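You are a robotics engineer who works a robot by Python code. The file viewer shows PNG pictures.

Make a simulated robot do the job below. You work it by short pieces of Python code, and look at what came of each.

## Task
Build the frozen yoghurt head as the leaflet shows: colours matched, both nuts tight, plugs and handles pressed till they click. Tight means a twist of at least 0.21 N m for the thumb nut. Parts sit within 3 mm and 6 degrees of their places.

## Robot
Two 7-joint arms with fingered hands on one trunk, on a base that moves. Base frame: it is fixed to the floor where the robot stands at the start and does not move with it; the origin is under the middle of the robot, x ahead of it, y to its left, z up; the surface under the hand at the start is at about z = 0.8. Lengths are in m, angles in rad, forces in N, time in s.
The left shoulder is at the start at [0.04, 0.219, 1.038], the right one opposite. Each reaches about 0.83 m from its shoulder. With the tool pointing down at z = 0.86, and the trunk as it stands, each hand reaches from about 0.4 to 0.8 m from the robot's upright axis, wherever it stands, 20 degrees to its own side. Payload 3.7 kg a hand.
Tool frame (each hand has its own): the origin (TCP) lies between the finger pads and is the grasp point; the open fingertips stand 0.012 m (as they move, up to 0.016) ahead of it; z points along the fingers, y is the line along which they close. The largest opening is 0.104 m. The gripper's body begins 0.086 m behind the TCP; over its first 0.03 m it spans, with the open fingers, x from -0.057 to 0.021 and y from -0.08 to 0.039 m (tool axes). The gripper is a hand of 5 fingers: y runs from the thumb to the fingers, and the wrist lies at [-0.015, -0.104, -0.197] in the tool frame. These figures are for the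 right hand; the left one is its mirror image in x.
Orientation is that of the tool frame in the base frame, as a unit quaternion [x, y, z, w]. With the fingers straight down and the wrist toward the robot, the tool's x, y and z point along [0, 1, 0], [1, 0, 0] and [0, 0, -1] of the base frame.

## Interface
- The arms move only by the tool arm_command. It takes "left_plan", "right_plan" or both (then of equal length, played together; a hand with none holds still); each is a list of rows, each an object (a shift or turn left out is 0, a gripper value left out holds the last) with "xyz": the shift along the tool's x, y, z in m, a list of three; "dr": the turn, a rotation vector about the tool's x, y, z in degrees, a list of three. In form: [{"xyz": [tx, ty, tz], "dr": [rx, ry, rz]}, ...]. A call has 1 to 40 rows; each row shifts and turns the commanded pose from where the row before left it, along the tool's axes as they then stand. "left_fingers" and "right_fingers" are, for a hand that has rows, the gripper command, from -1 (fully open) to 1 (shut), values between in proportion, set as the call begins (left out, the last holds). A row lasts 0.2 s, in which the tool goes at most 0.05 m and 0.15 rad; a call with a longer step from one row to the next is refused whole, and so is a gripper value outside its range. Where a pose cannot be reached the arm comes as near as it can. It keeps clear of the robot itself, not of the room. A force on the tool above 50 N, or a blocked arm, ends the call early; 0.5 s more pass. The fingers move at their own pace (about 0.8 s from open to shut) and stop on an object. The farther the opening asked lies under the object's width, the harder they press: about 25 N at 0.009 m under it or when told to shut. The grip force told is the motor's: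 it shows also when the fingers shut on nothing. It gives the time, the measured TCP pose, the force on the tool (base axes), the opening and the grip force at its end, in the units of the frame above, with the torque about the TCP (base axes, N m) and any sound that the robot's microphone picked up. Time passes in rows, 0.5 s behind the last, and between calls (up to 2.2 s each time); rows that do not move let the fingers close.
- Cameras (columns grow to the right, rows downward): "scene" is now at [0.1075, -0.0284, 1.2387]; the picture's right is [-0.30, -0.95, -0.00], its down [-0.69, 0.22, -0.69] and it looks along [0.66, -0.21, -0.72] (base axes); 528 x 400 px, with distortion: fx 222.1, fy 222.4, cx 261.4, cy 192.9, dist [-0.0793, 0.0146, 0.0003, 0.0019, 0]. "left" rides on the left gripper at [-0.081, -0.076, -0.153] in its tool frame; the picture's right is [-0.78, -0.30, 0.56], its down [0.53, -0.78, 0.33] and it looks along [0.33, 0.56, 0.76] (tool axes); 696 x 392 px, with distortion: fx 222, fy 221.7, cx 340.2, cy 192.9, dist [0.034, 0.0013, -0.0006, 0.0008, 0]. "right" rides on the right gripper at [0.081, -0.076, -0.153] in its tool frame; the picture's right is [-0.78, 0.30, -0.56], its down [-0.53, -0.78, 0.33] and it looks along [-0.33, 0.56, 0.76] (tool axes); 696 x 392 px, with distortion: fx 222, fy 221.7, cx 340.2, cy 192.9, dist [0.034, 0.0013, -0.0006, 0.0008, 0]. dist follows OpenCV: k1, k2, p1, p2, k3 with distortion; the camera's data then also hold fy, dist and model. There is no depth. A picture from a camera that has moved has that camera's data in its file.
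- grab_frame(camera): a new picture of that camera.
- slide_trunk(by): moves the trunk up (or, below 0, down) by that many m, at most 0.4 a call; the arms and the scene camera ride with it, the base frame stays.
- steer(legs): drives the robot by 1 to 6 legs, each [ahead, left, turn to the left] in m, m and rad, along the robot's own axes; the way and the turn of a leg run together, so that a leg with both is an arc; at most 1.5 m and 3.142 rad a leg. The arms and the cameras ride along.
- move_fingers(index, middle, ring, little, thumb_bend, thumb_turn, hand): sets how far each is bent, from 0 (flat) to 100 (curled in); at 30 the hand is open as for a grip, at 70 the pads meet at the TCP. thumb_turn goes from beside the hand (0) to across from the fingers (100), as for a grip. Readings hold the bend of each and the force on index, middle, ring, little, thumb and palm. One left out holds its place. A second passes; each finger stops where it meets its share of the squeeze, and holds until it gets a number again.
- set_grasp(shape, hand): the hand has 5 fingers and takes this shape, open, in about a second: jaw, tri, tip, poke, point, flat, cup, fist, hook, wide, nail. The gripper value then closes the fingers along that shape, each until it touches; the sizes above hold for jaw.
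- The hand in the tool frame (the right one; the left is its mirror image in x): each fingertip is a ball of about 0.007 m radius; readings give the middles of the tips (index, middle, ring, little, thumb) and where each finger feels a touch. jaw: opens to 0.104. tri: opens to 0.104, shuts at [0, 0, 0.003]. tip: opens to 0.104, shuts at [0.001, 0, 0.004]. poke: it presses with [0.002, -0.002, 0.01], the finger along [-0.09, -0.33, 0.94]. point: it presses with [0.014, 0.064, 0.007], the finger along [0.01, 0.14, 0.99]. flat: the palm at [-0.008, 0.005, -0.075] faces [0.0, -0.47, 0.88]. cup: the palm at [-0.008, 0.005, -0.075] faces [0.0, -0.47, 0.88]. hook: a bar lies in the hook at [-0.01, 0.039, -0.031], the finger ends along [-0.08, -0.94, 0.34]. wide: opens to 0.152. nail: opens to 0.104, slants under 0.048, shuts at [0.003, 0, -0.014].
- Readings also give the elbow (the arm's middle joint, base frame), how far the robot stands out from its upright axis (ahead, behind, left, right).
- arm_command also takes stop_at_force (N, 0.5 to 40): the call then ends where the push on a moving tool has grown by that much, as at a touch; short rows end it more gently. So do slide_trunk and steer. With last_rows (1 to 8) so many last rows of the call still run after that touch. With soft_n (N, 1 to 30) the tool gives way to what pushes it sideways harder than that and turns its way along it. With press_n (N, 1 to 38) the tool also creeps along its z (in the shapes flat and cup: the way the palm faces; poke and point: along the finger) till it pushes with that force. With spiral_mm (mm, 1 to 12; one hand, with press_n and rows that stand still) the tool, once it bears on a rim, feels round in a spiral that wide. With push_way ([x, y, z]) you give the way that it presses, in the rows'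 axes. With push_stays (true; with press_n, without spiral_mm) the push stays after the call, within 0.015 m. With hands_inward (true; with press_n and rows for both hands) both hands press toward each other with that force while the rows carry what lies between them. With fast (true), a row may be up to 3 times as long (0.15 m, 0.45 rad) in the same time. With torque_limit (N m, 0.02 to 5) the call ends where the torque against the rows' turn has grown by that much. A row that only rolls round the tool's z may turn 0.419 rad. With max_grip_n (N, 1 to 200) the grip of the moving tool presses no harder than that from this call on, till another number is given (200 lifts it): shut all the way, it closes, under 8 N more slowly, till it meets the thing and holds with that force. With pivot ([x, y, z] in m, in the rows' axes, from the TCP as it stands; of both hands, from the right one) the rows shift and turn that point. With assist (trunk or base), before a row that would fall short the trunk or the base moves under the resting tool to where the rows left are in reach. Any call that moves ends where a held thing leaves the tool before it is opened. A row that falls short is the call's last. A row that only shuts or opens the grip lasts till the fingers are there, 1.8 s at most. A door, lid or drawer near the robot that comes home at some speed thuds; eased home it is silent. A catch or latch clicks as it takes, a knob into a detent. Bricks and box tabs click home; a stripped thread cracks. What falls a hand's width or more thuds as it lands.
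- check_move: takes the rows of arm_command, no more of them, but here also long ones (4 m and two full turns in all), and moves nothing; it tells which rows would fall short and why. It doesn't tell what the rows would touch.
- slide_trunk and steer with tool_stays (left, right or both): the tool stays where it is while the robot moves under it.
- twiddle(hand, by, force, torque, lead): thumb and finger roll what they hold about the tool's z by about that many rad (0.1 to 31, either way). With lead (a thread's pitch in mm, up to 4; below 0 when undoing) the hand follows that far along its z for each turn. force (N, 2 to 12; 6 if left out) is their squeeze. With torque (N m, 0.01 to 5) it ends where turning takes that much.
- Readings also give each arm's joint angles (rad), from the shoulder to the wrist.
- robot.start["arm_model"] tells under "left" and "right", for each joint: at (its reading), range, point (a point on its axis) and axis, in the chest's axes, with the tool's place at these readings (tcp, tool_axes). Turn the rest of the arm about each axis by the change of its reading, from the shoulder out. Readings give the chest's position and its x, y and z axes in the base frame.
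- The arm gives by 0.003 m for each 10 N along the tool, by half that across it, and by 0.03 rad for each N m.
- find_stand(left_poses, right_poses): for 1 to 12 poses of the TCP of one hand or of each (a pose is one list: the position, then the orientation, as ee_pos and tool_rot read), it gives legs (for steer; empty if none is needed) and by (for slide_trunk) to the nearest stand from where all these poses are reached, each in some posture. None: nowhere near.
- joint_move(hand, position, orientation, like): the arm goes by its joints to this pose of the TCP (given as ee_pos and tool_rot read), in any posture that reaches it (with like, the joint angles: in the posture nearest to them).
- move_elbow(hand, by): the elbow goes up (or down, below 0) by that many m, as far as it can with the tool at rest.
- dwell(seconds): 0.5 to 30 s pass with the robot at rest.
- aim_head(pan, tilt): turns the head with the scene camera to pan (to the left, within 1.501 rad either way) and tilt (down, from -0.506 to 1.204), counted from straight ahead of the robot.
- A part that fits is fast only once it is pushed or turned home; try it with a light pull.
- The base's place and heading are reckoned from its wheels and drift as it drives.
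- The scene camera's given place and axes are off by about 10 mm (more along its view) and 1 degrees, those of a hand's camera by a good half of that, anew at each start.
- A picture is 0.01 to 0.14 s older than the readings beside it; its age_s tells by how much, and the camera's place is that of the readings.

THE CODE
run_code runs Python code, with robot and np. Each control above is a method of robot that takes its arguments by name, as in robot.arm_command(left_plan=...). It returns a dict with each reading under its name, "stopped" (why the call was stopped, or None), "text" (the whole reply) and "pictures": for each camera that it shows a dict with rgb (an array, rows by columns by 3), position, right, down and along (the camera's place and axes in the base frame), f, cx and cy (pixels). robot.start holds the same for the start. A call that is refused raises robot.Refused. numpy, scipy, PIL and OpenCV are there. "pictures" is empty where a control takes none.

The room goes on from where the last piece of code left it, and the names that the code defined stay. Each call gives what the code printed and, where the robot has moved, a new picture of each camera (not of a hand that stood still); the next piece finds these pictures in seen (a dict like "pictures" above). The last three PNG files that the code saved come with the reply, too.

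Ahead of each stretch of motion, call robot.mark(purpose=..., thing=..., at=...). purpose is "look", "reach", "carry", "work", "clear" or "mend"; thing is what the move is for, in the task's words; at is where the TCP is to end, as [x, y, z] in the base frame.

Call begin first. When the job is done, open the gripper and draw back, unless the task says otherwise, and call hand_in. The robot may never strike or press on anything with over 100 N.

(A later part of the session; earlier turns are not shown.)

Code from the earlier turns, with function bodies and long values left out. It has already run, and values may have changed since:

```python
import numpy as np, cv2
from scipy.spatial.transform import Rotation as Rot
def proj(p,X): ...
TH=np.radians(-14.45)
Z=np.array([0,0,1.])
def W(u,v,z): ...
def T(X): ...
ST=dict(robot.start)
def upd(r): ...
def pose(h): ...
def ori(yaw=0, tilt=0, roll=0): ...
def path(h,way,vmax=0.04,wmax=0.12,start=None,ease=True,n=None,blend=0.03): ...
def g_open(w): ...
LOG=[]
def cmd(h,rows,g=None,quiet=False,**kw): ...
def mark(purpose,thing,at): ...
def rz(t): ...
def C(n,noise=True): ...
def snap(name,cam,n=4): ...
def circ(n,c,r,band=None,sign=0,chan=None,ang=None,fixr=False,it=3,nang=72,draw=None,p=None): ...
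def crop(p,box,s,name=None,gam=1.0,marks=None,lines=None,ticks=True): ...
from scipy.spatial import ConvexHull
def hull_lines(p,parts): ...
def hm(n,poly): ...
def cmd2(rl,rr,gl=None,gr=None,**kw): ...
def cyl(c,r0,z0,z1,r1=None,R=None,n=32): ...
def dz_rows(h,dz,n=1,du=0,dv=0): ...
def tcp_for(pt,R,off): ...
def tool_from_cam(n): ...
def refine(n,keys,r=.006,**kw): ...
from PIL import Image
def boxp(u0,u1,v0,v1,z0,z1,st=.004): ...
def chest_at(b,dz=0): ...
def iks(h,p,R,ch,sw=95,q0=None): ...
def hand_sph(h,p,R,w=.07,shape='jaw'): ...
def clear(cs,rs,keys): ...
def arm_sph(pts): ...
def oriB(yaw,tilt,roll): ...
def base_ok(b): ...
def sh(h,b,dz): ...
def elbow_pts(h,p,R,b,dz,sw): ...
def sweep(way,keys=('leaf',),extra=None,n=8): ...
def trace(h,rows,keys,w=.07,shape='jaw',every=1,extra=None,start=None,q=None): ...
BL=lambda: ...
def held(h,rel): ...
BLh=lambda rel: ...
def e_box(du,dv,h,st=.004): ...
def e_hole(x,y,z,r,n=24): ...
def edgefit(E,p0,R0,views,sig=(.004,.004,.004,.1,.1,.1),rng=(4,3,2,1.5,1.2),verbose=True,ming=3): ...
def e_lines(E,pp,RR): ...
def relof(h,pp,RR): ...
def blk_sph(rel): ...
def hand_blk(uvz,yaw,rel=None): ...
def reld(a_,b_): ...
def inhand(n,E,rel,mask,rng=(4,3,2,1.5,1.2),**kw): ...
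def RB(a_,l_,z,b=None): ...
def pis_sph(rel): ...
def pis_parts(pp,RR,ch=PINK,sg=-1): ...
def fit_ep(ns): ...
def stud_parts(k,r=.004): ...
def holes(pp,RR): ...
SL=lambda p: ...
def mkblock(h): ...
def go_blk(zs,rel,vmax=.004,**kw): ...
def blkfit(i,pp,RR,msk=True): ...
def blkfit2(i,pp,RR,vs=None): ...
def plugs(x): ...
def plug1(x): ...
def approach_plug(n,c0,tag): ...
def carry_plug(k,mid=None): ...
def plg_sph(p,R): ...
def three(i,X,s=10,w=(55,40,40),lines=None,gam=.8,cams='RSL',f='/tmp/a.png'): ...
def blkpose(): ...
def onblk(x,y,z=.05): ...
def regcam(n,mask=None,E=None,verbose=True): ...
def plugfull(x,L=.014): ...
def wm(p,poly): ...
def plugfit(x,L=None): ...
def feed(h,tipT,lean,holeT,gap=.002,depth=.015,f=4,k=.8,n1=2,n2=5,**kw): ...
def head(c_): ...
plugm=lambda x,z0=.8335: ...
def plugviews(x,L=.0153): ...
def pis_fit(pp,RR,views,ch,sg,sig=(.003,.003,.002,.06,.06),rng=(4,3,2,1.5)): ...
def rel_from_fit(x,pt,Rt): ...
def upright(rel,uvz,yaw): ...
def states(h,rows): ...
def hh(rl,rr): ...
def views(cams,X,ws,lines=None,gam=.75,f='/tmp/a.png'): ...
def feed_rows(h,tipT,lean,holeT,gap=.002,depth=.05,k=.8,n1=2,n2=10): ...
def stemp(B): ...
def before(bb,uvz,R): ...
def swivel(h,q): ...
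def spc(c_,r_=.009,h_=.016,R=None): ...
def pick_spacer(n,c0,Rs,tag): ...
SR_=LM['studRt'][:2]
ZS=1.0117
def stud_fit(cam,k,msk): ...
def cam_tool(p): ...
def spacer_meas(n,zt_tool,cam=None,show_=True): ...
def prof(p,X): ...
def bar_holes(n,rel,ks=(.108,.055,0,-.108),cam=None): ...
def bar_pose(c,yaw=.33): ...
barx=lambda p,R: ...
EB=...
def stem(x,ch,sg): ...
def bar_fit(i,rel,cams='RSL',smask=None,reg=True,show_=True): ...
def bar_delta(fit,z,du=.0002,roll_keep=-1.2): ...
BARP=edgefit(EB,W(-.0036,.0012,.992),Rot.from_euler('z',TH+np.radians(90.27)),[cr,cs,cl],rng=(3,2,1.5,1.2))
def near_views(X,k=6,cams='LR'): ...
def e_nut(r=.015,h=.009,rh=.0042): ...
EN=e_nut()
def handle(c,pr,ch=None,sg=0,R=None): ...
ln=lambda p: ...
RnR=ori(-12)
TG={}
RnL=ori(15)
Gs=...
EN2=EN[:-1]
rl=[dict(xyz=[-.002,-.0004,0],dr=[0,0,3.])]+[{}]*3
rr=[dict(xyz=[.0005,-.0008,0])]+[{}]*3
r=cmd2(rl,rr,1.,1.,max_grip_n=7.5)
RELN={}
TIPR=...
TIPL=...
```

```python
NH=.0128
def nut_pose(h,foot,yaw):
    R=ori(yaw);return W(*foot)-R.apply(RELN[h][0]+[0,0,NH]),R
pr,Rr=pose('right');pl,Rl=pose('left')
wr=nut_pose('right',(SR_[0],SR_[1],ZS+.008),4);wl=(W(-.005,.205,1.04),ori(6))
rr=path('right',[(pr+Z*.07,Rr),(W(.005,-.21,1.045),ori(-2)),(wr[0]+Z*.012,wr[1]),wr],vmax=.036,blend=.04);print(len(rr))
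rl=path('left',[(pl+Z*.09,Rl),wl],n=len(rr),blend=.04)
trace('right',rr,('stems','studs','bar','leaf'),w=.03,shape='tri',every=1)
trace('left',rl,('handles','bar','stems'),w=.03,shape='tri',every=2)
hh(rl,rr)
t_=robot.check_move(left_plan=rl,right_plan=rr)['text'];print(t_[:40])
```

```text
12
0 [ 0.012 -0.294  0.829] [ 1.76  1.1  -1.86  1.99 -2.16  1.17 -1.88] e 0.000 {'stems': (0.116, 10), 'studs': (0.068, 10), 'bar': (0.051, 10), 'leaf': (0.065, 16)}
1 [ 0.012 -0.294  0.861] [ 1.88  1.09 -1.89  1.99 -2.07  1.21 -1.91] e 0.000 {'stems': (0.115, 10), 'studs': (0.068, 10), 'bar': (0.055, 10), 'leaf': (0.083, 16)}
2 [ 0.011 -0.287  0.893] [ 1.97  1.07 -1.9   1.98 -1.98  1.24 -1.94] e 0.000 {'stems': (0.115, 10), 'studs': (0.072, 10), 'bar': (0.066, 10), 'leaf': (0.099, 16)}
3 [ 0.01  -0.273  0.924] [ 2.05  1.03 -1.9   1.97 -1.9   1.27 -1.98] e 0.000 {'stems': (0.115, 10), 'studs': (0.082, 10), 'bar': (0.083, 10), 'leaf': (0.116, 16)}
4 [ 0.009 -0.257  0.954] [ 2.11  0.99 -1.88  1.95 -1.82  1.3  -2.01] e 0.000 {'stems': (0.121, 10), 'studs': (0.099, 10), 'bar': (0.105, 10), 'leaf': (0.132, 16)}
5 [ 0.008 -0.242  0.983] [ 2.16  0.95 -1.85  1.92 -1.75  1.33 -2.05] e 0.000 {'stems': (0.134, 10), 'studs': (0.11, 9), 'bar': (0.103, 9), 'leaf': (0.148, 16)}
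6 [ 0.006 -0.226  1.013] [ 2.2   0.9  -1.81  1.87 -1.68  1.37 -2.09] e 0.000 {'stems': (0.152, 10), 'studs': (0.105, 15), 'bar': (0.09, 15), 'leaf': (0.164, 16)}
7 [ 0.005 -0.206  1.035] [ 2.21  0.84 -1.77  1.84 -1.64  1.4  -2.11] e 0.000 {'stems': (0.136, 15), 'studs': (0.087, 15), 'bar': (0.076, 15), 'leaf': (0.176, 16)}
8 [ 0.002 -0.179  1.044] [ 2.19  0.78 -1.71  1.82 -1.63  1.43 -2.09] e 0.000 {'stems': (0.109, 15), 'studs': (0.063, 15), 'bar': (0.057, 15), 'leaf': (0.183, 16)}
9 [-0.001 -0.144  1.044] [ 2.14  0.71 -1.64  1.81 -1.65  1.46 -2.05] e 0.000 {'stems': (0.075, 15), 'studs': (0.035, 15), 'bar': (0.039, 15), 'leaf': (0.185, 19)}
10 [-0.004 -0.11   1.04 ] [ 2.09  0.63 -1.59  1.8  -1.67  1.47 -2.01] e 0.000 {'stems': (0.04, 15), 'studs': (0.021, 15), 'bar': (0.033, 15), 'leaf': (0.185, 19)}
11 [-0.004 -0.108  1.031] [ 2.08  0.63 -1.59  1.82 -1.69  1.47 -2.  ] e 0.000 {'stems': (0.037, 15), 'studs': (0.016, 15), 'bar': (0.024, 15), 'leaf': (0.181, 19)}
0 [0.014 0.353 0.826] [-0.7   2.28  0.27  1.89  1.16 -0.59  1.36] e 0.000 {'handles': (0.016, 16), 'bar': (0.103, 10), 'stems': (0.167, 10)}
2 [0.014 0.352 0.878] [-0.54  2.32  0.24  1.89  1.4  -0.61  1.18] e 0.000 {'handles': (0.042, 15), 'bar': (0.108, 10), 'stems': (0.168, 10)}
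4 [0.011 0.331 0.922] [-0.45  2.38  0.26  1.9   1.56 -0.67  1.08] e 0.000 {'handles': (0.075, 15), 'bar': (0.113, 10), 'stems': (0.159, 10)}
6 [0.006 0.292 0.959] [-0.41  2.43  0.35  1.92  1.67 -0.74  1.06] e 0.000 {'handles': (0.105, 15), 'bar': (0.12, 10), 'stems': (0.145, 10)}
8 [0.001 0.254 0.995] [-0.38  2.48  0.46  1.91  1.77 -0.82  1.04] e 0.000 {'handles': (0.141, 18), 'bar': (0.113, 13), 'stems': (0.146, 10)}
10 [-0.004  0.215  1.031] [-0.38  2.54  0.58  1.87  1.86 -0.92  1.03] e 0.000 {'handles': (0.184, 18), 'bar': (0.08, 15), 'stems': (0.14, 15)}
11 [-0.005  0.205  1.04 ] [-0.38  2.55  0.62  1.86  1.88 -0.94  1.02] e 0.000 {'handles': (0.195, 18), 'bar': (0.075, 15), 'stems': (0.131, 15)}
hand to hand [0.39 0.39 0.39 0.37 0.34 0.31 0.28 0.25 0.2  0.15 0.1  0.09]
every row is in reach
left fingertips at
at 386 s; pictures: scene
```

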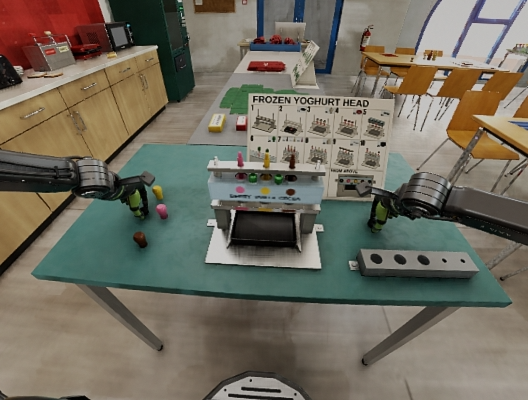

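```python
mark('carry','thumb nut',wr[0])
r=cmd2(rl,rr)
print(ST['left_joint angles'],ST['left_elbow'])
for c_,n in(('right','R'),('left','L'),('scene','S')): snap(n+'120',c_)
Image.fromarray(np.hstack([crop(C('R120'),(290,200,380,285),10,gam=.6),crop(C('S120'),(300,135,342,177.5),20,gam=.7)[:850] if False else cv2.resize(crop(C('S120'),(297,138,339,180),20,gam=.7),(850,850))])).save('/tmp/a.png')
```

```text
left T [-0.0025  0.2058  1.0395] F [0.2, -0.1, -0.2] M [0.01, 0.0, 0.0] w 0.0265 gf 3.0 ff [3.1, 0.0, 0.0, 0.0, 3.0, 0.0]
right T [-0.0049 -0.1069  1.0321] F [-0.5, -0.9, -0.5] M [0.01, -0.02, 0.02] w 0.0279 gf 4.2 ff [3.1, 0.0, 0.1, 0.0, 3.2, 0.0]
stopped: None | time: 390.1 | left joints allow a turn about the tool's z of: [2.094, -0.873] | right joints allow a turn about the tool's z of: [2.094, -0.698]
[-0.508, 2.424, 0.827, 1.847, 1.745, -1.107, 1.054] [0.2648, 0.4204, 1.2511]
at 390 s; pictures: scene, right, left, a.png
```

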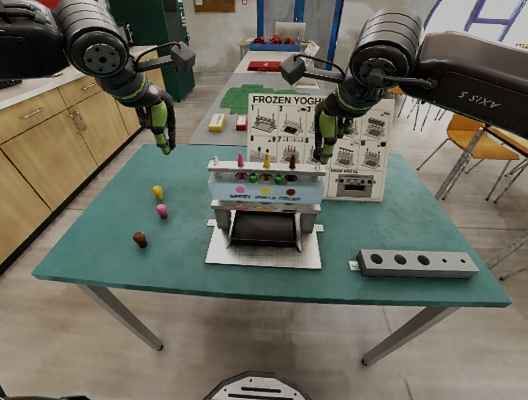

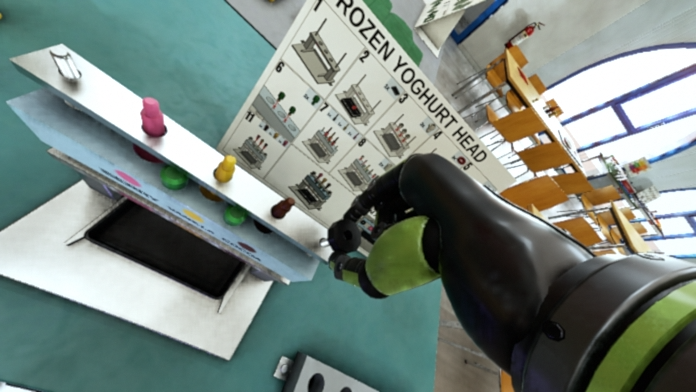

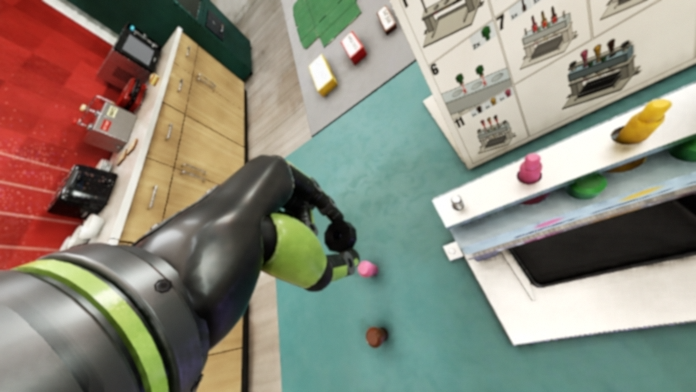

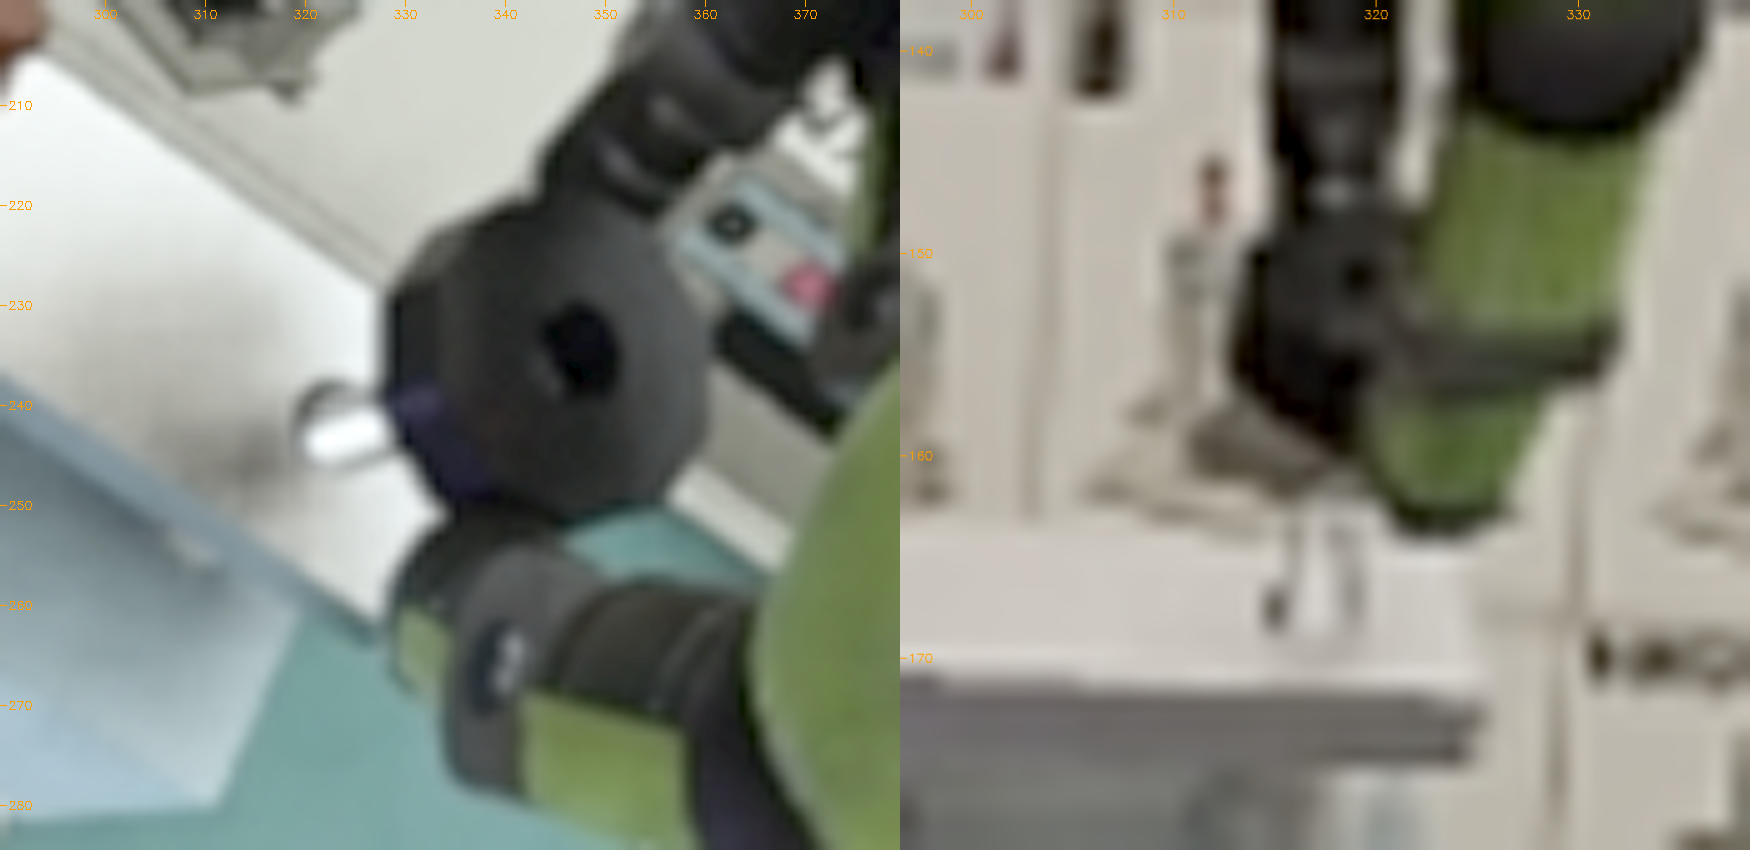

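```python
def barpoly(p,pad=1.5):
    pts=np.array([BARP[0]+BARP[1].apply([a,b,c]) for a in np.linspace(-.126,.126,12) for b in(-.0155,.0155) for c in(.001,-.010)])
    pts=pts[(pts-p['position'])@p['along']>.3*np.linalg.norm(pts-p['position'],axis=1)];uv=proj(p,pts);return [[tuple(x) for x in uv[ConvexHull(uv).vertices]]]
def reg2(n,hand=()):
    refine(n,[]);c_=regcam(n,list(hand)+barpoly(C(n)));c_.pop('mask',None);return c_
RHAND=[[(326,225),(340,215),(348,195),(372,160),(420,148),(460,160),(560,235),(696,250),(696,392),(500,392),(470,345),(441,300),(440,278),(405,292),(378,300),(355,286),(326,268)]]
LHAND=[[(0,260),(130,240),(260,152),(300,160),(345,205),(359,228),(360,262),(352,278),(315,292),(262,275),(200,391),(0,391)]]
def nut_meas(i,h,k):
    c_=h[0].upper();cam=reg2(c_+str(i),RHAND if h=='right' else LHAND);pt,Rt=cam_tool(cam);m=TIPR if h=='right' else TIPL
    bp=edgefit(EB,*BARP,[wm(cam,RHAND if h=='right' else LHAND)],sig=(.001,.001,.0003,.003,.003,.005),rng=(2,1.5,1.2))
    e_=edgefit(EN,pt+Rt.apply(RELN[h][0]),Rt*RELN[h][1],[wm(cam,m)],sig=(.002,.002,.0003,.06,.06,.15),rng=(3,2,1.5,1.2),ming=1.5)
    foot=T(e_[0]+e_[1].apply([0,0,-NH]));ax=rz(-TH)@e_[1].apply(Z)
    print('nut top',np.round(T(e_[0]),4),'foot',np.round(foot,4),'axis',np.round(np.degrees(ax[:2]),1),'in tool',np.round(Rt.inv().apply(e_[0]-pt),4))
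    return cam,e_,foot,ax,bp
cam,e_,foot,ax,bp=nut_meas(120,'right','studR')
cs=reg2('S120')
st=lambda c_:[(cyl((c_[0],c_[1],0),.004,.9938,ZS),)]
views([cam,cs],W(*SR_,1.012),(30,18),lambda p:e_lines(EN,*e_)+hull_lines(p,st(SR_))+e_lines(EB[-5:],*bp),gam=.6)
```

```text
R120 refined on 17 [ 1.1  0.  -0.5  0.3 -0.   0.1]
R120 shift [ 0.3 -0.1  0.6] rot [-0.02 -0.04  0.16]
pos [-0.0029  0.0019  0.994 ] rot(u,v,z) deg [-1.04 -1.32 90.46] sd [0.07 0.07 0.15] [0.09 0.15 0.04] pts 261 inl 220
pos [-0.0018 -0.1072  1.0336] rot(u,v,z) deg [ 0.42  1.46 25.38] sd [0.2  0.21 0.29] [0.95 1.67 2.43] pts 55 inl 51
nut top [-0.0018 -0.1072  1.0336] foot [-0.0021 -0.1072  1.0208] axis [ 1.5 -0.1] in tool [-0.0001  0.0012 -0.0014]
S120 refined on 15 [ 0.3 -0.3 -0.  -0.5 -0.3 -0.4]
S120 shift [ 0.  -0.1  0.3] rot [-0.01 -0.03 -0.01]
origin 302 210 scale 10; origin 300 142 scale 17;
at 390 s; pictures: a.png
```

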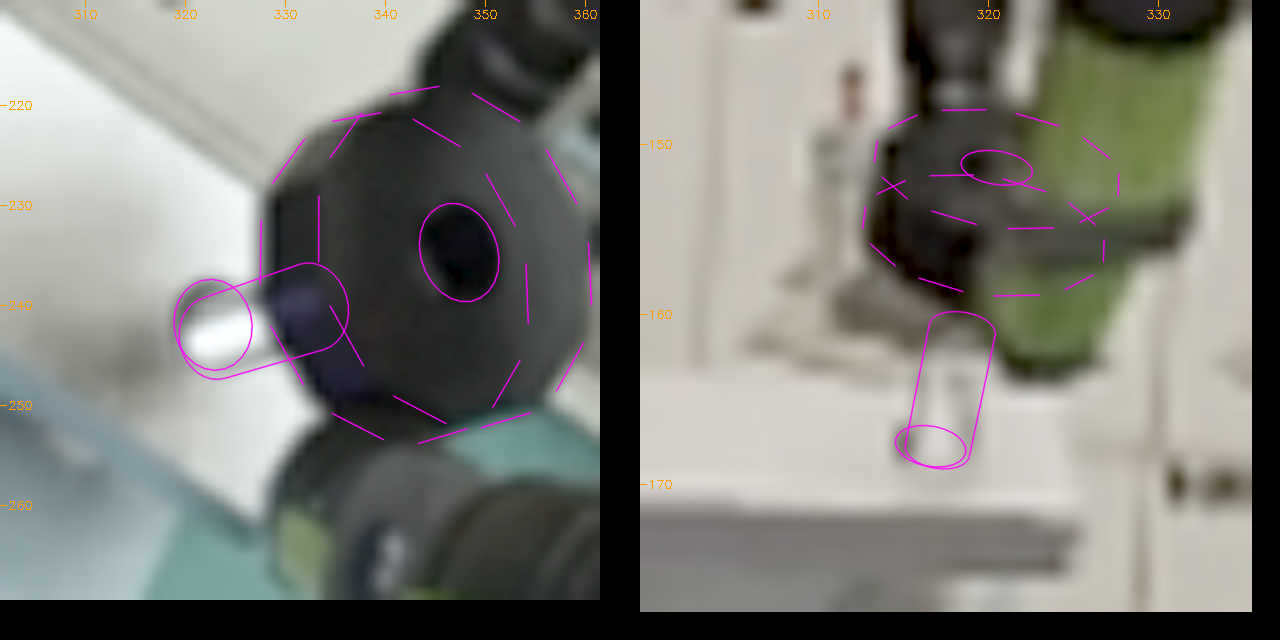

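```python
rows,z0=feed_rows('right',np.array([-.0020,-.1072,foot[2]]),(0,0),np.array([-.0028,-.1066,ZS]),gap=.003,depth=.012,n1=2,n2=10)
mark('carry','thumb nut',pose('right')[0]-Z*.012)
r=cmd('right',rows,g=1.,max_grip_n=11,stop_at_force=2.0)
print('below stud top by',(z0-pose('right')[0][2])*1000,r.get('heard'),r.get('right_touch'))
for c_,n in(('right','R'),('scene','S')): snap(n+'121',c_)
cam,e_,foot,ax,bp=nut_meas(121,'right','studR');cs=reg2('S121')
views([cam,cs],W(*SR_,1.012),(30,18),None,gam=.6)
```

```text
right T [-0.0054 -0.1062  1.0136] F [1.8, -0.8, -0.4] M [0.01, -0.02, 0.0] w 0.0251 gf 4.9 ff [5.2, 0.1, 0.1, 0.0, 3.9, 0.1]
stopped: stopped in row 12 (right hand): the force on the tool changed by as much as was asked; the commanded pose now lies on the row's line, as far along as the tool got | time: 393.0 | right joints allow a turn about the tool's z of: [2.094, -0.698] | stopped in row 12 (right hand): the force on the tool changed by as much as was asked; the commanded pose now lies on the row's line, as far along as the tool got
below stud top by 9.432747979531086 None [[0.0008, 0.016, 0.0041], None, None, None, [-0.0001, -0.0142, 0.0031]]
R121 refined on 18 [ 0.2 -0.1 -1.6  0.3  0.6  0.1]
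R121 shift [ 0.2 -0.2  0.6] rot [ 0.   -0.01  0.19]
pos [-0.0029  0.0019  0.994 ] rot(u,v,z) deg [-1.2  -1.31 90.45] sd [0.09 0.07 0.18] [0.09 0.15 0.05] pts 235 inl 184
pos [-0.003  -0.1067  1.0144] rot(u,v,z) deg [ 0.04 -0.01 25.86] sd [0.21 0.2  0.29] [0.93 1.66 2.47] pts 39 inl 36
nut top [-0.003  -0.1067  1.0144] foot [-0.003  -0.1067  1.0016] axis [ 0. -0.] in tool [ 0.0009  0.0009 -0.0014]
S121 refined on 15 [ 0.3 -0.3 -0.  -0.5 -0.3 -0.3]
S121 shift [ 0.  -0.2  0.2] rot [-0.01 -0.01 -0.01]
origin 314 205 scale 10; origin 300 142 scale 17;
at 393 s; pictures: scene, right, a.png
```

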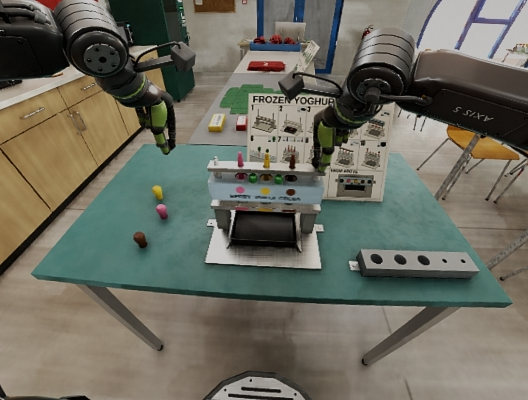

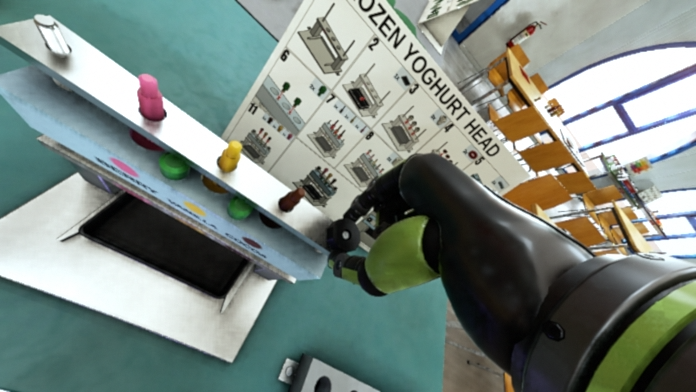

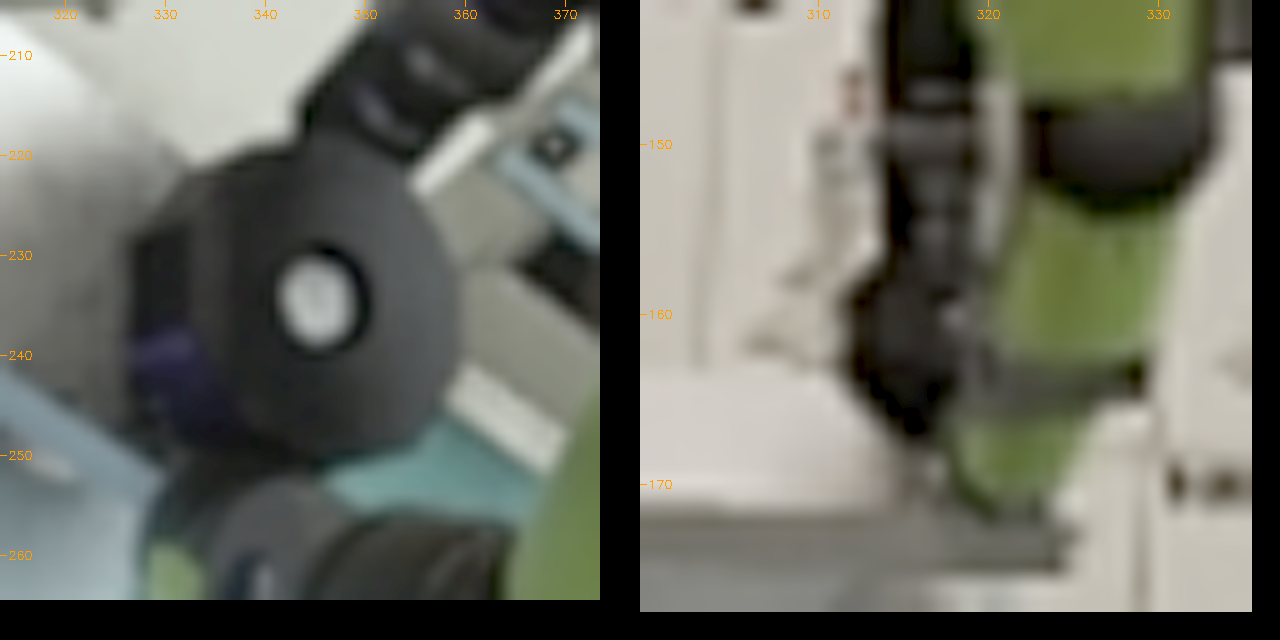

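```python
z1=pose('right')[0][2]
r=cmd('right',dz_rows('right',-.006,5,du=.0004),stop_at_force=3.0)
print('further',(z1-pose('right')[0][2])*1000,r.get('heard'),r.get('right_touch'))
for c_,n in(('right','R'),('scene','S')): snap(n+'122',c_)
cam,e_,foot,ax,bp=nut_meas(122,'right','studR');cs=reg2('S122')
views([cam,cs],W(*SR_,1.012),(30,18),None,gam=.6)
```

```text
right T [-0.0053 -0.1059  1.0131] F [0.3, -0.7, 1.0] M [-0.01, -0.01, 0.04] w 0.0252 gf 6.5 ff [6.2, 0.0, 0.0, 0.0, 5.7, 0.0]
stopped: stopped in row 4 (right hand): the force on the tool changed by as much as was asked; the commanded pose now lies on the row's line, as far along as the tool got | time: 394.2 | right joints allow a turn about the tool's z of: [2.094, -0.698] | stopped in row 4 (right hand): the force on the tool changed by as much as was asked; the commanded pose now lies on the row's line, as far along as the tool got
further 0.500000000000167 None [[0.0013, 0.016, 0.0043], None, None, None, [0.0003, -0.0136, 0.0027]]
R122 refined on 18 [ 0.6 -0.2 -0.1 -0.5 -0.3 -0. ]
R122 shift [0.4 0.  0.2] rot [ 0.01 -0.03  0.11]
pos [-0.0029  0.0017  0.9941] rot(u,v,z) deg [-1.11 -1.35 90.46] sd [0.09 0.07 0.18] [0.09 0.15 0.05] pts 229 inl 174
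pos [-0.0026 -0.1072  1.0137] rot(u,v,z) deg [-0.21 -0.98 25.9 ] sd [0.23 0.21 0.29] [1.   1.62 2.76] pts 38 inl 34
nut top [-0.0026 -0.1072  1.0137] foot [-0.0023 -0.1072  1.0009] axis [-1. -0.] in tool [ 0.0003  0.001  -0.0014]
S122 refined on 14 [ 0.3 -0.3  0.  -0.5 -0.4 -0.4]
S122 shift [ 0.  -0.2  0.2] rot [ 0.04 -0.03 -0.02]
origin 315 205 scale 10; origin 300 142 scale 17;
at 394 s; pictures: scene, a.png
```

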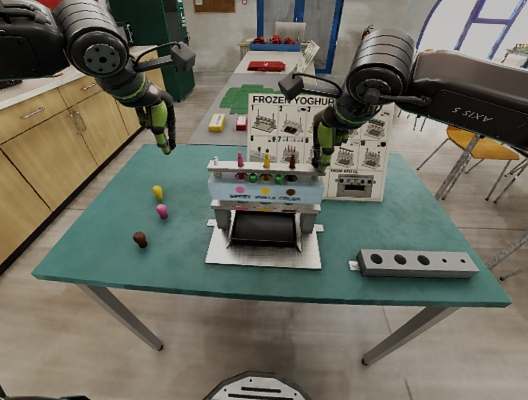

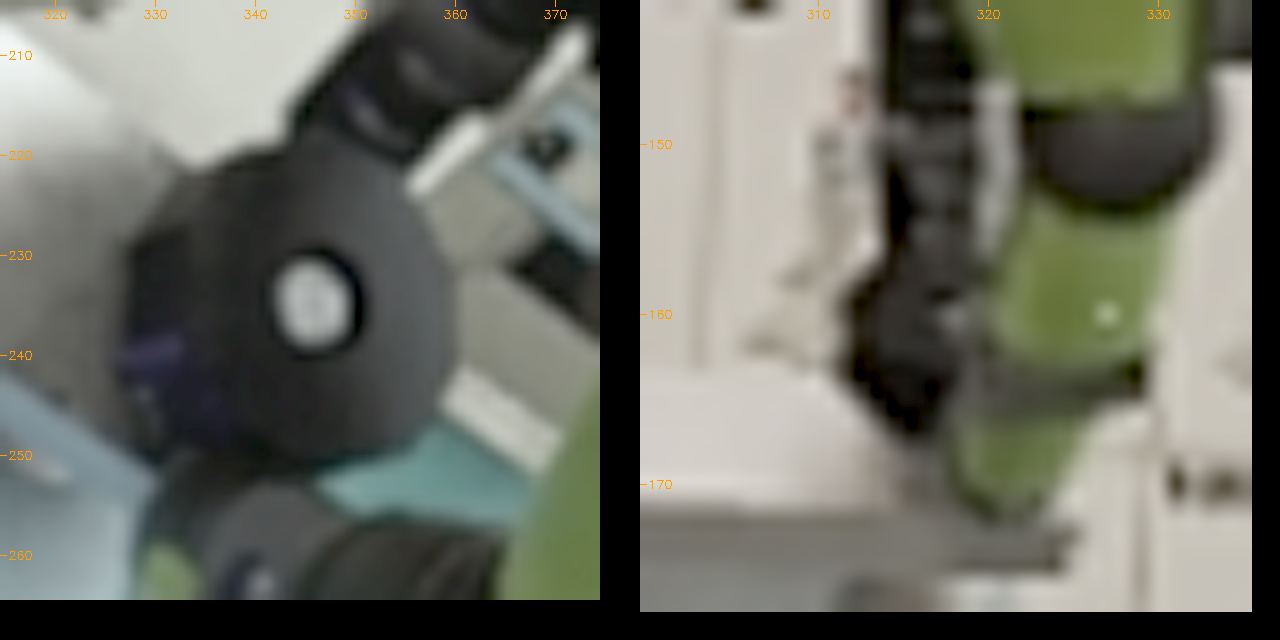

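```python
mark('work','thumb nut',pose('right')[0]-Z*.007)
r=upd(robot.twiddle(hand='right',by=12.6,force=6,torque=.28,lead=1.75))
print([l for l in r['text'].split('\n') if not l.startswith(('left_','chest','robot','stands','trunk','head'))])
for c_,n in(('right','R'),('scene','S')): snap(n+'123',c_)
cam=reg2('R123',RHAND);cs=reg2('S123')
views([cam,cs],W(*SR_,1.012),(30,18),None,gam=.6)
```

```text
['time: 432.2', 'right_ee_pos: [0.441, -0.1608, 1.0085]', 'right_tool_rot: [0.77, 0.638, 0.0, 0.0]', 'right_force: [0.0, 0.3, 0.1]', 'right_moment: [0.0, -0.02, 0.0]', 'right_grip_width: 0.0313', 'right_gripper_force: 0.1', 'right_shape: tip', 'right_bend: [57.0, 95.0, 97.0, 99.0, 61.0, 100.0]', 'right_finger forces: [0.1, 0.0, 0.0, 0.0, 0.1, 0.0]', 'right_fingertips: [[0.0056, 0.0237, 0.0038], [-0.0076, -0.0024, -0.0508], [-0.0243, -0.0043, -0.0587], [-0.0365, -0.0074, -0.0647], [-0.0074, -0.0228, 0.0037]]', 'right_joint angles: [2.039, 0.641, -1.597, 1.869, -1.733, 1.445, -1.96]', 'right_elbow: [0.163, -0.3911, 1.1627]', 'fingers rolled: 12.601', 'strokes: 19']
R123 refined on 16 [ 0.  -0.9 -0.7  0.5  0.5 -1.1]
R123 shift [ 0.1 -0.4  0.2] rot [ 0.04 -0.05  0.24]
S123 refined on 14 [ 0.3 -0.3  0.  -0.5 -0.4 -0.4]
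S123 shift [ 0.1 -0.3  0.1] rot [ 0.02 -0.03 -0.03]
origin 318 204 scale 10; origin 300 142 scale 17;
at 432 s; pictures: scene, right, a.png
```

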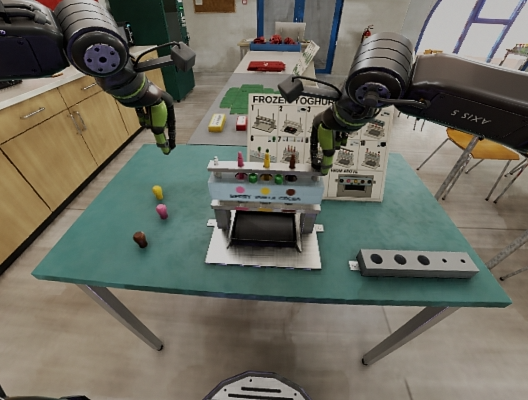

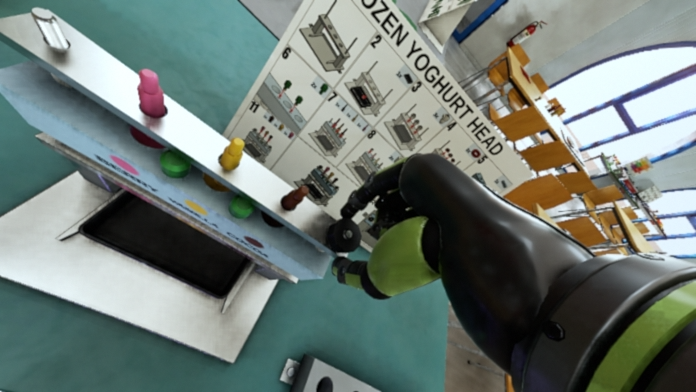

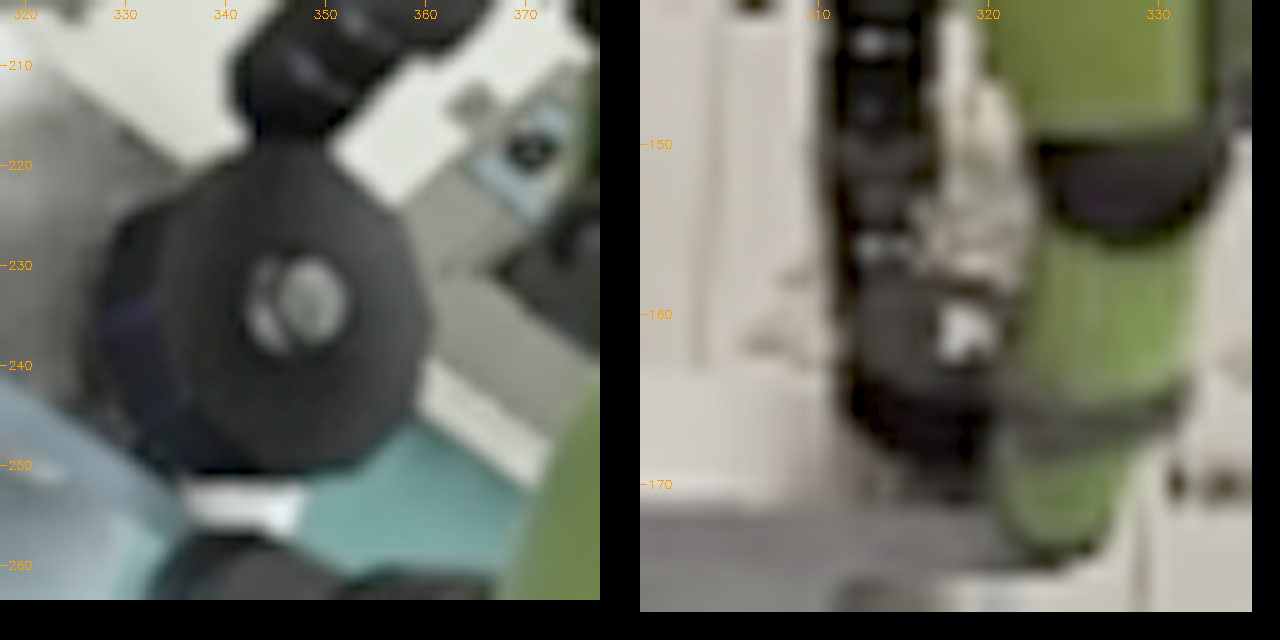

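```python
def nut_z(cam,c_,z0,m):
    best=None
    for ph in(0,12,24):
        e_=edgefit(EN2,W(*c_,z0),Rot.from_euler('z',TH+np.radians(ph)),[wm(cam,m)],sig=(.0002,.0002,.004,.002,.002,.3),rng=(3,2,1.5,1.2),ming=1.5)
    return e_
e_=nut_z(cam,(-.0028,-.1068),1.0095,[[(338,200),(362,195),(356,219),(340,219)]])
c2=reg2('R122',RHAND);e2=nut_z(c2,(-.0028,-.1068),1.0137,TIPR)
views([cam,c2],W(*SR_,1.012),(30,30),lambda p:e_lines(EN,*(e_ if p is cam else e2)),gam=.6)
```

```text
pos [-0.0027 -0.1068  1.0106] rot(u,v,z) deg [ 0.01  0.   13.48] sd [0.13 0.17 0.28] [0.11 0.11 2.13] pts 42 inl 38
pos [-0.0027 -0.1068  1.0107] rot(u,v,z) deg [ 0.01  0.01 11.69] sd [0.14 0.17 0.29] [0.11 0.11 2.46] pts 38 inl 36
pos [-0.0027 -0.1068  1.0106] rot(u,v,z) deg [ 0.01  0.   14.18] sd [0.13 0.17 0.28] [0.11 0.11 2.07] pts 43 inl 38
R122 refined on 18 [ 0.5 -0.2 -0.1 -0.4 -0.3 -0. ]
R122 shift [0.5 0.  0.2] rot [ 0.   -0.03  0.11]
pos [-0.0028 -0.1068  1.0144] rot(u,v,z) deg [ 0.    0.   -8.97] sd [0.15 0.17 0.3 ] [0.11 0.11 2.6 ] pts 30 inl 29
pos [-0.0028 -0.1068  1.0145] rot(u,v,z) deg [-0.   -0.   21.75] sd [0.15 0.17 0.31] [0.11 0.11 2.33] pts 32 inl 30
pos [-0.0028 -0.1068  1.0144] rot(u,v,z) deg [ 0.    0.   26.68] sd [0.16 0.17 0.3 ] [0.11 0.11 2.65] pts 29 inl 28
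origin 318 204 scale 10; origin 315 205 scale 10;
at 432 s; pictures: a.png
```

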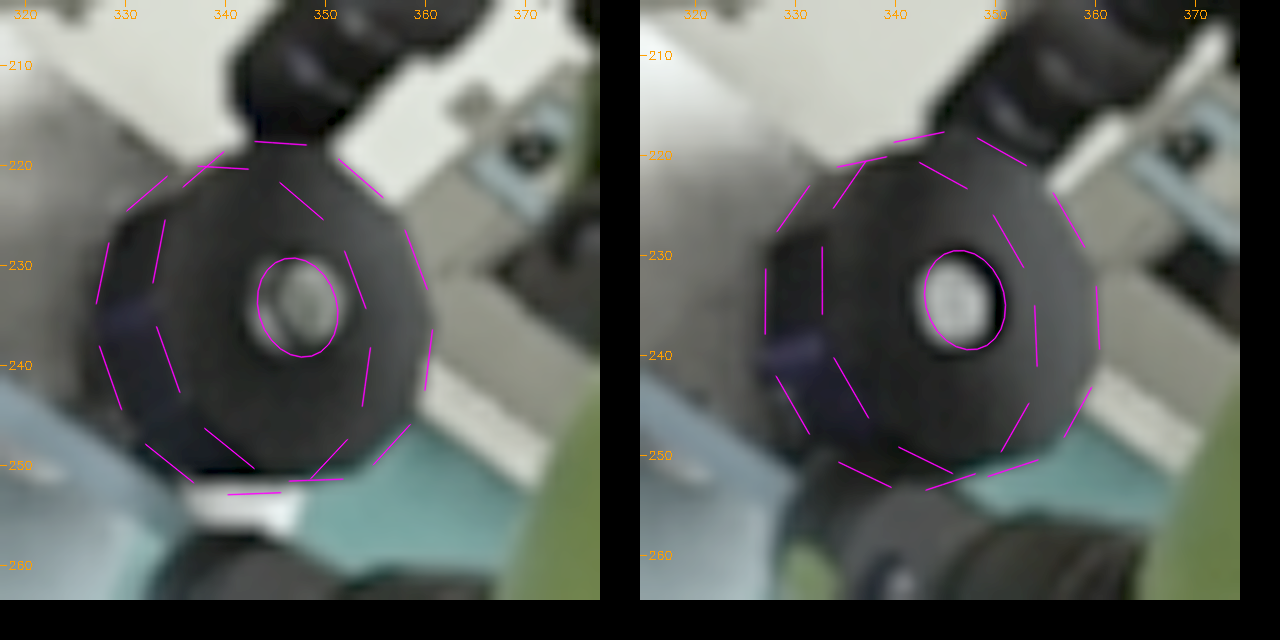

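```python
r=cmd('right',[{}],max_grip_n=200,quiet=True)
r=upd(robot.twiddle(hand='right',by=19,force=6,torque=.28,lead=1.6))
print([l for l in r['text'].split('\n') if not l.startswith(('left_','chest','robot','stands','trunk','head'))])
for c_,n in(('right','R'),('scene','S')): snap(n+'124',c_)
cam=reg2('R124',RHAND);cs=reg2('S124')
e_=nut_z(cam,(-.0028,-.1068),1.007,[[(338,200),(362,195),(356,219),(340,219)]])
views([cam,cs],W(*SR_,1.008),(30,18),None,gam=.6)
```

```text
['time: 460.1', 'right_ee_pos: [0.4413, -0.1613, 1.0072]', 'right_tool_rot: [0.769, 0.639, 0.0, 0.0]', 'right_force: [0.1, 0.5, -1.0]', 'right_moment: [0.01, -0.04, -0.01]', 'right_grip_width: 0.0378', 'right_gripper_force: 0.0', 'right_shape: tip', 'right_bend: [55.0, 93.0, 95.0, 96.0, 55.0, 100.0]', 'right_finger forces: [0.0, 0.0, 0.0, 0.0, 0.1, 0.0]', 'right_fingertips: [[-0.0001, 0.0256, 0.0036], [-0.0089, -0.0023, -0.0475], [-0.025, -0.0076, -0.0549], [-0.0359, -0.0078, -0.0623], [0.0008, -0.0275, 0.0034]]', 'right_joint angles: [2.033, 0.641, -1.599, 1.874, -1.737, 1.443, -1.957]', 'right_elbow: [0.1632, -0.3911, 1.1643]', 'heard: thud, thud', 'fingers rolled: 8.168', 'strokes: 12', 'stopped: the grip shut on nothing']
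R124 refined on 17 [-0.2 -0.6  0.1 -1.4  0.3  0. ]
R124 shift [-0.1 -0.2 -0.2] rot [-0.21  0.06  0.4 ]
S124 refined on 13 [ 0.3 -0.3  0.  -0.5 -0.4 -0.3]
S124 shift [-0.2  0.2 -0.1] rot [-0.27  0.08  0.23]
pos [-0.0026 -0.1067  1.0081] rot(u,v,z) deg [ 0.   -0.01 14.38] sd [0.15 0.17 0.29] [0.11 0.11 2.7 ] pts 35 inl 34
pos [-0.0026 -0.1067  1.0081] rot(u,v,z) deg [ 0.   -0.01 15.5 ] sd [0.15 0.17 0.29] [0.11 0.11 2.59] pts 36 inl 34
pos [-0.0026 -0.1067  1.0081] rot(u,v,z) deg [ 0.   -0.01 15.95] sd [0.15 0.17 0.29] [0.11 0.11 2.62] pts 35 inl 34
origin 317 205 scale 10; origin 300 144 scale 17;
at 460 s; pictures: scene, right, left, a.png
```

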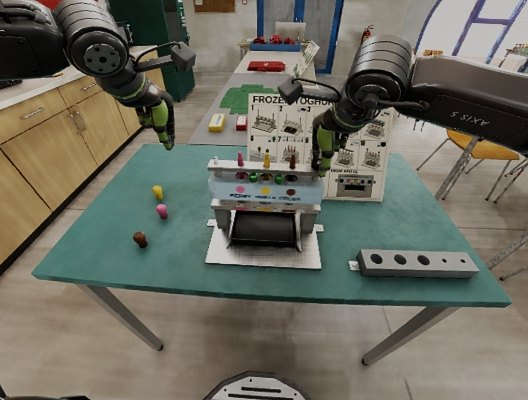

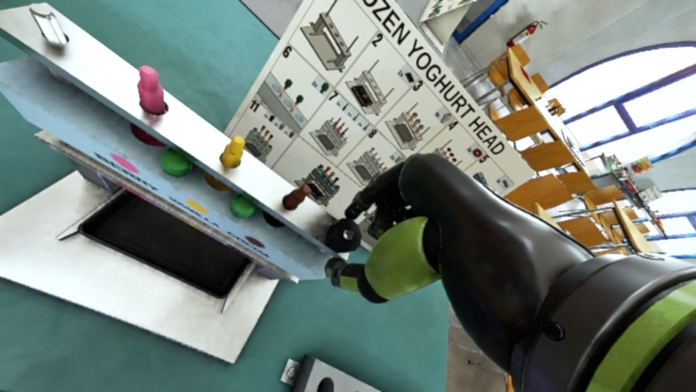

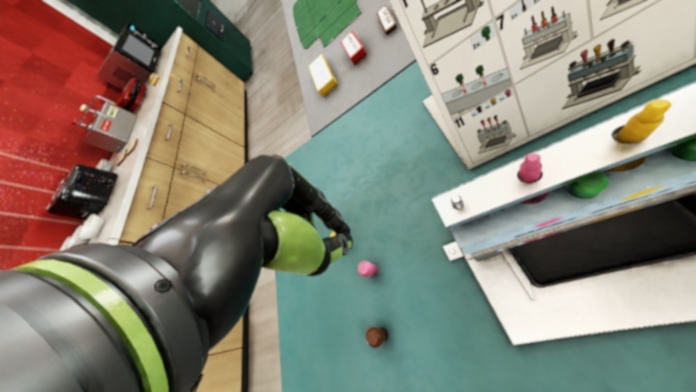

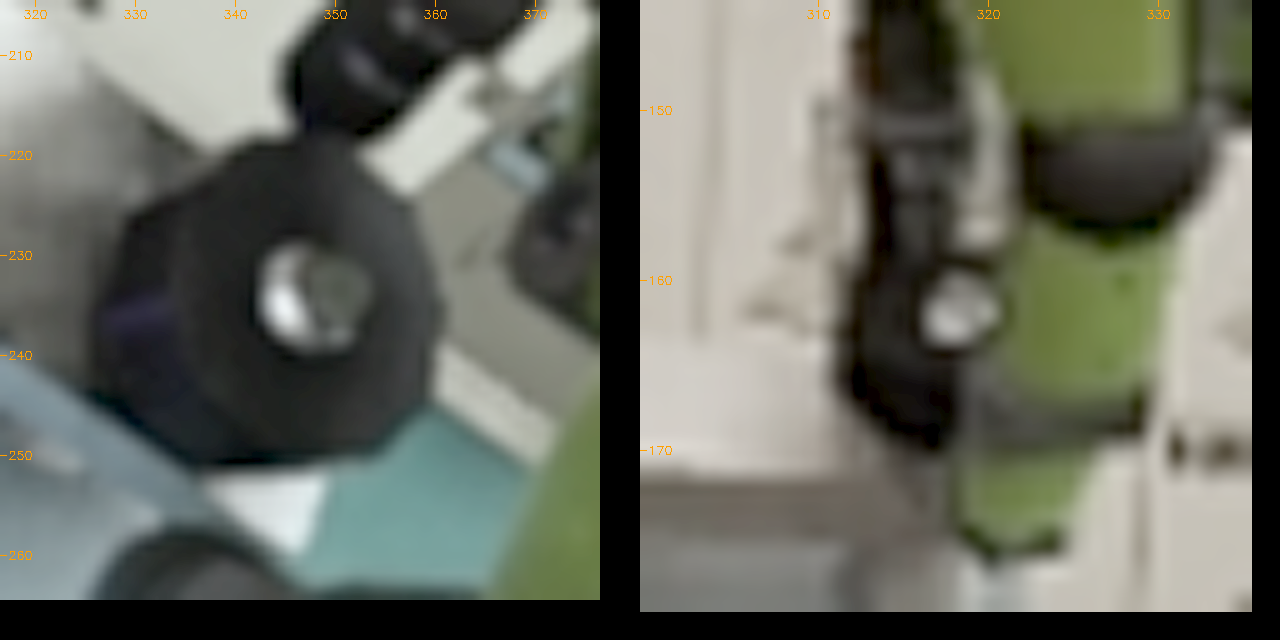

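```python
print([l for l in r['text'].split('\n') if l.startswith('left_')])
print(LOG[-1]['text'])
snap('L124','left')
from scipy.ndimage import gaussian_filter
a=C('S123')['rgb'].astype(float);b=C('S124')['rgb'].astype(float);df=np.abs(a-b).max(-1)
Image.fromarray(cv2.resize(np.hstack([b.astype(np.uint8),np.repeat(np.clip(df*4,0,255)[...,None],3,-1).astype(np.uint8)]),None,fx=1.8,fy=1.8,interpolation=cv2.INTER_CUBIC)).save('/tmp/a.png')
a=C('L120')['rgb'].astype(float);b=C('L124')['rgb'].astype(float);df=np.abs(a-b).max(-1)
Image.fromarray(cv2.resize(np.vstack([b.astype(np.uint8),np.repeat(np.clip(df*4,0,255)[...,None],3,-1).astype(np.uint8)]),None,fx=1.8,fy=1.8,interpolation=cv2.INTER_CUBIC)).save('/tmp/b.png')
```

```text
['left_ee_pos: [0.5251, 0.1389, 1.0396]', 'left_tool_rot: [0.761, 0.649, -0.003, 0.0]', 'left_force: [-0.2, -0.2, 0.3]', 'left_moment: [-0.02, -0.04, -0.02]', 'left_grip_width: 0.0017', 'left_gripper_force: 5.4', 'left_shape: tip', 'left_bend: [71.0, 99.0, 100.0, 100.0, 72.0, 100.0]', 'left_finger forces: [0.0, 0.0, 0.1, 0.0, 0.1, 0.0]', 'left_fingertips: [[-0.0017, 0.0023, 0.0036], [0.0083, -0.0026, -0.0557], [0.0251, -0.0052, -0.0632], [0.037, -0.006, -0.0689], [-0.0004, -0.0051, 0.0022]]', 'left_joint angles: [-0.508, 2.424, 0.827, 1.847, 1.745, -1.107, 1.054]', 'left_elbow: [0.266, 0.4178, 1.2524]']
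time: 432.7
left_ee_pos: [0.5251, 0.1389, 1.0395]
left_tool_rot: [0.761, 0.649, -0.003, 0.0]
left_force: [-0.1, -0.5, 0.6]
left_mean force: [0.1, 0.11, -0.69]
left_moment: [0.0, 0.03, 0.02]
left_grip_width: 0.0246
left_gripper_force: 3.5
left_shape: tip
left_bend: [59.0, 98.0, 99.0, 100.0, 60.0, 100.0]
left_finger forces: [3.0, 0.0, 0.0, 0.0, 3.2, 0.0]
left_fingertips: [[-0.0004, 0.0207, 0.0041], [0.0096, -0.0048, -0.054], [0.0248, -0.006, -0.0607], [0.0364, -0.0067, -0.0672], [0.0007, -0.021, 0.0032]]
left_touch: [[0.0019, 0.0149, 0.0034], -, -, -, [0.0025, -0.0156, 0.0031]]
left_joint angles: [-0.508, 2.424, 0.827, 1.847, 1.745, -1.107, 1.054]
left_elbow: [0.266, 0.4178, 1.2524]
right_ee_pos: [0.441, -0.1607, 1.0085]
right_tool_rot: [0.769, 0.639, 0.0, 0.0]
right_force: [0.0, -0.5, 1.0]
right_mean force: [-0.46, -0.03, 0.58]
right_moment: [0.0, 0.01, 0.02]
right_grip_width: 0.0329
right_gripper_force: 0.0
right_shape: tip
right_bend: [56.0, 93.0, 95.0, 96.0, 57.0, 100.0]
right_finger forces: [0.0, 0.0, 0.1, 0.1, 0.1, 0.0]
right_fingertips: [[-0.0005, 0.0241, 0.0039], [-0.0079, -0.0048, -0.0478], [-0.025, -0.0076, -0.0549], [-0.0359, -0.0078, -0.0623], [-0.0001, -0.0256, 0.0032]]
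right_joint angles: [2.037, 0.641, -1.597, 1.869, -1.733, 1.445, -1.96]
right_elbow: [0.163, -0.3911, 1.1627]
right joints allow a turn about the tool's z of: [2.269, -0.698]
trunk travel left (down, up): [-0.279, 0.192]
robot x, y, heading: [-0.0055, 0.0607, -0.257]
stands out: [0.541, 0.407, 0.496, 0.454]
chest position: [-0.0063, 0.0604, 1.0413]
chest axes: [[0.9671, -0.2542, -0.0015], [0.2542, 0.9671, -0.0004], [0.0015, 0.0, 1.0]]
head pan, tilt: [0.051, 0.721]
at 460 s; pictures: a.png, b.png
```

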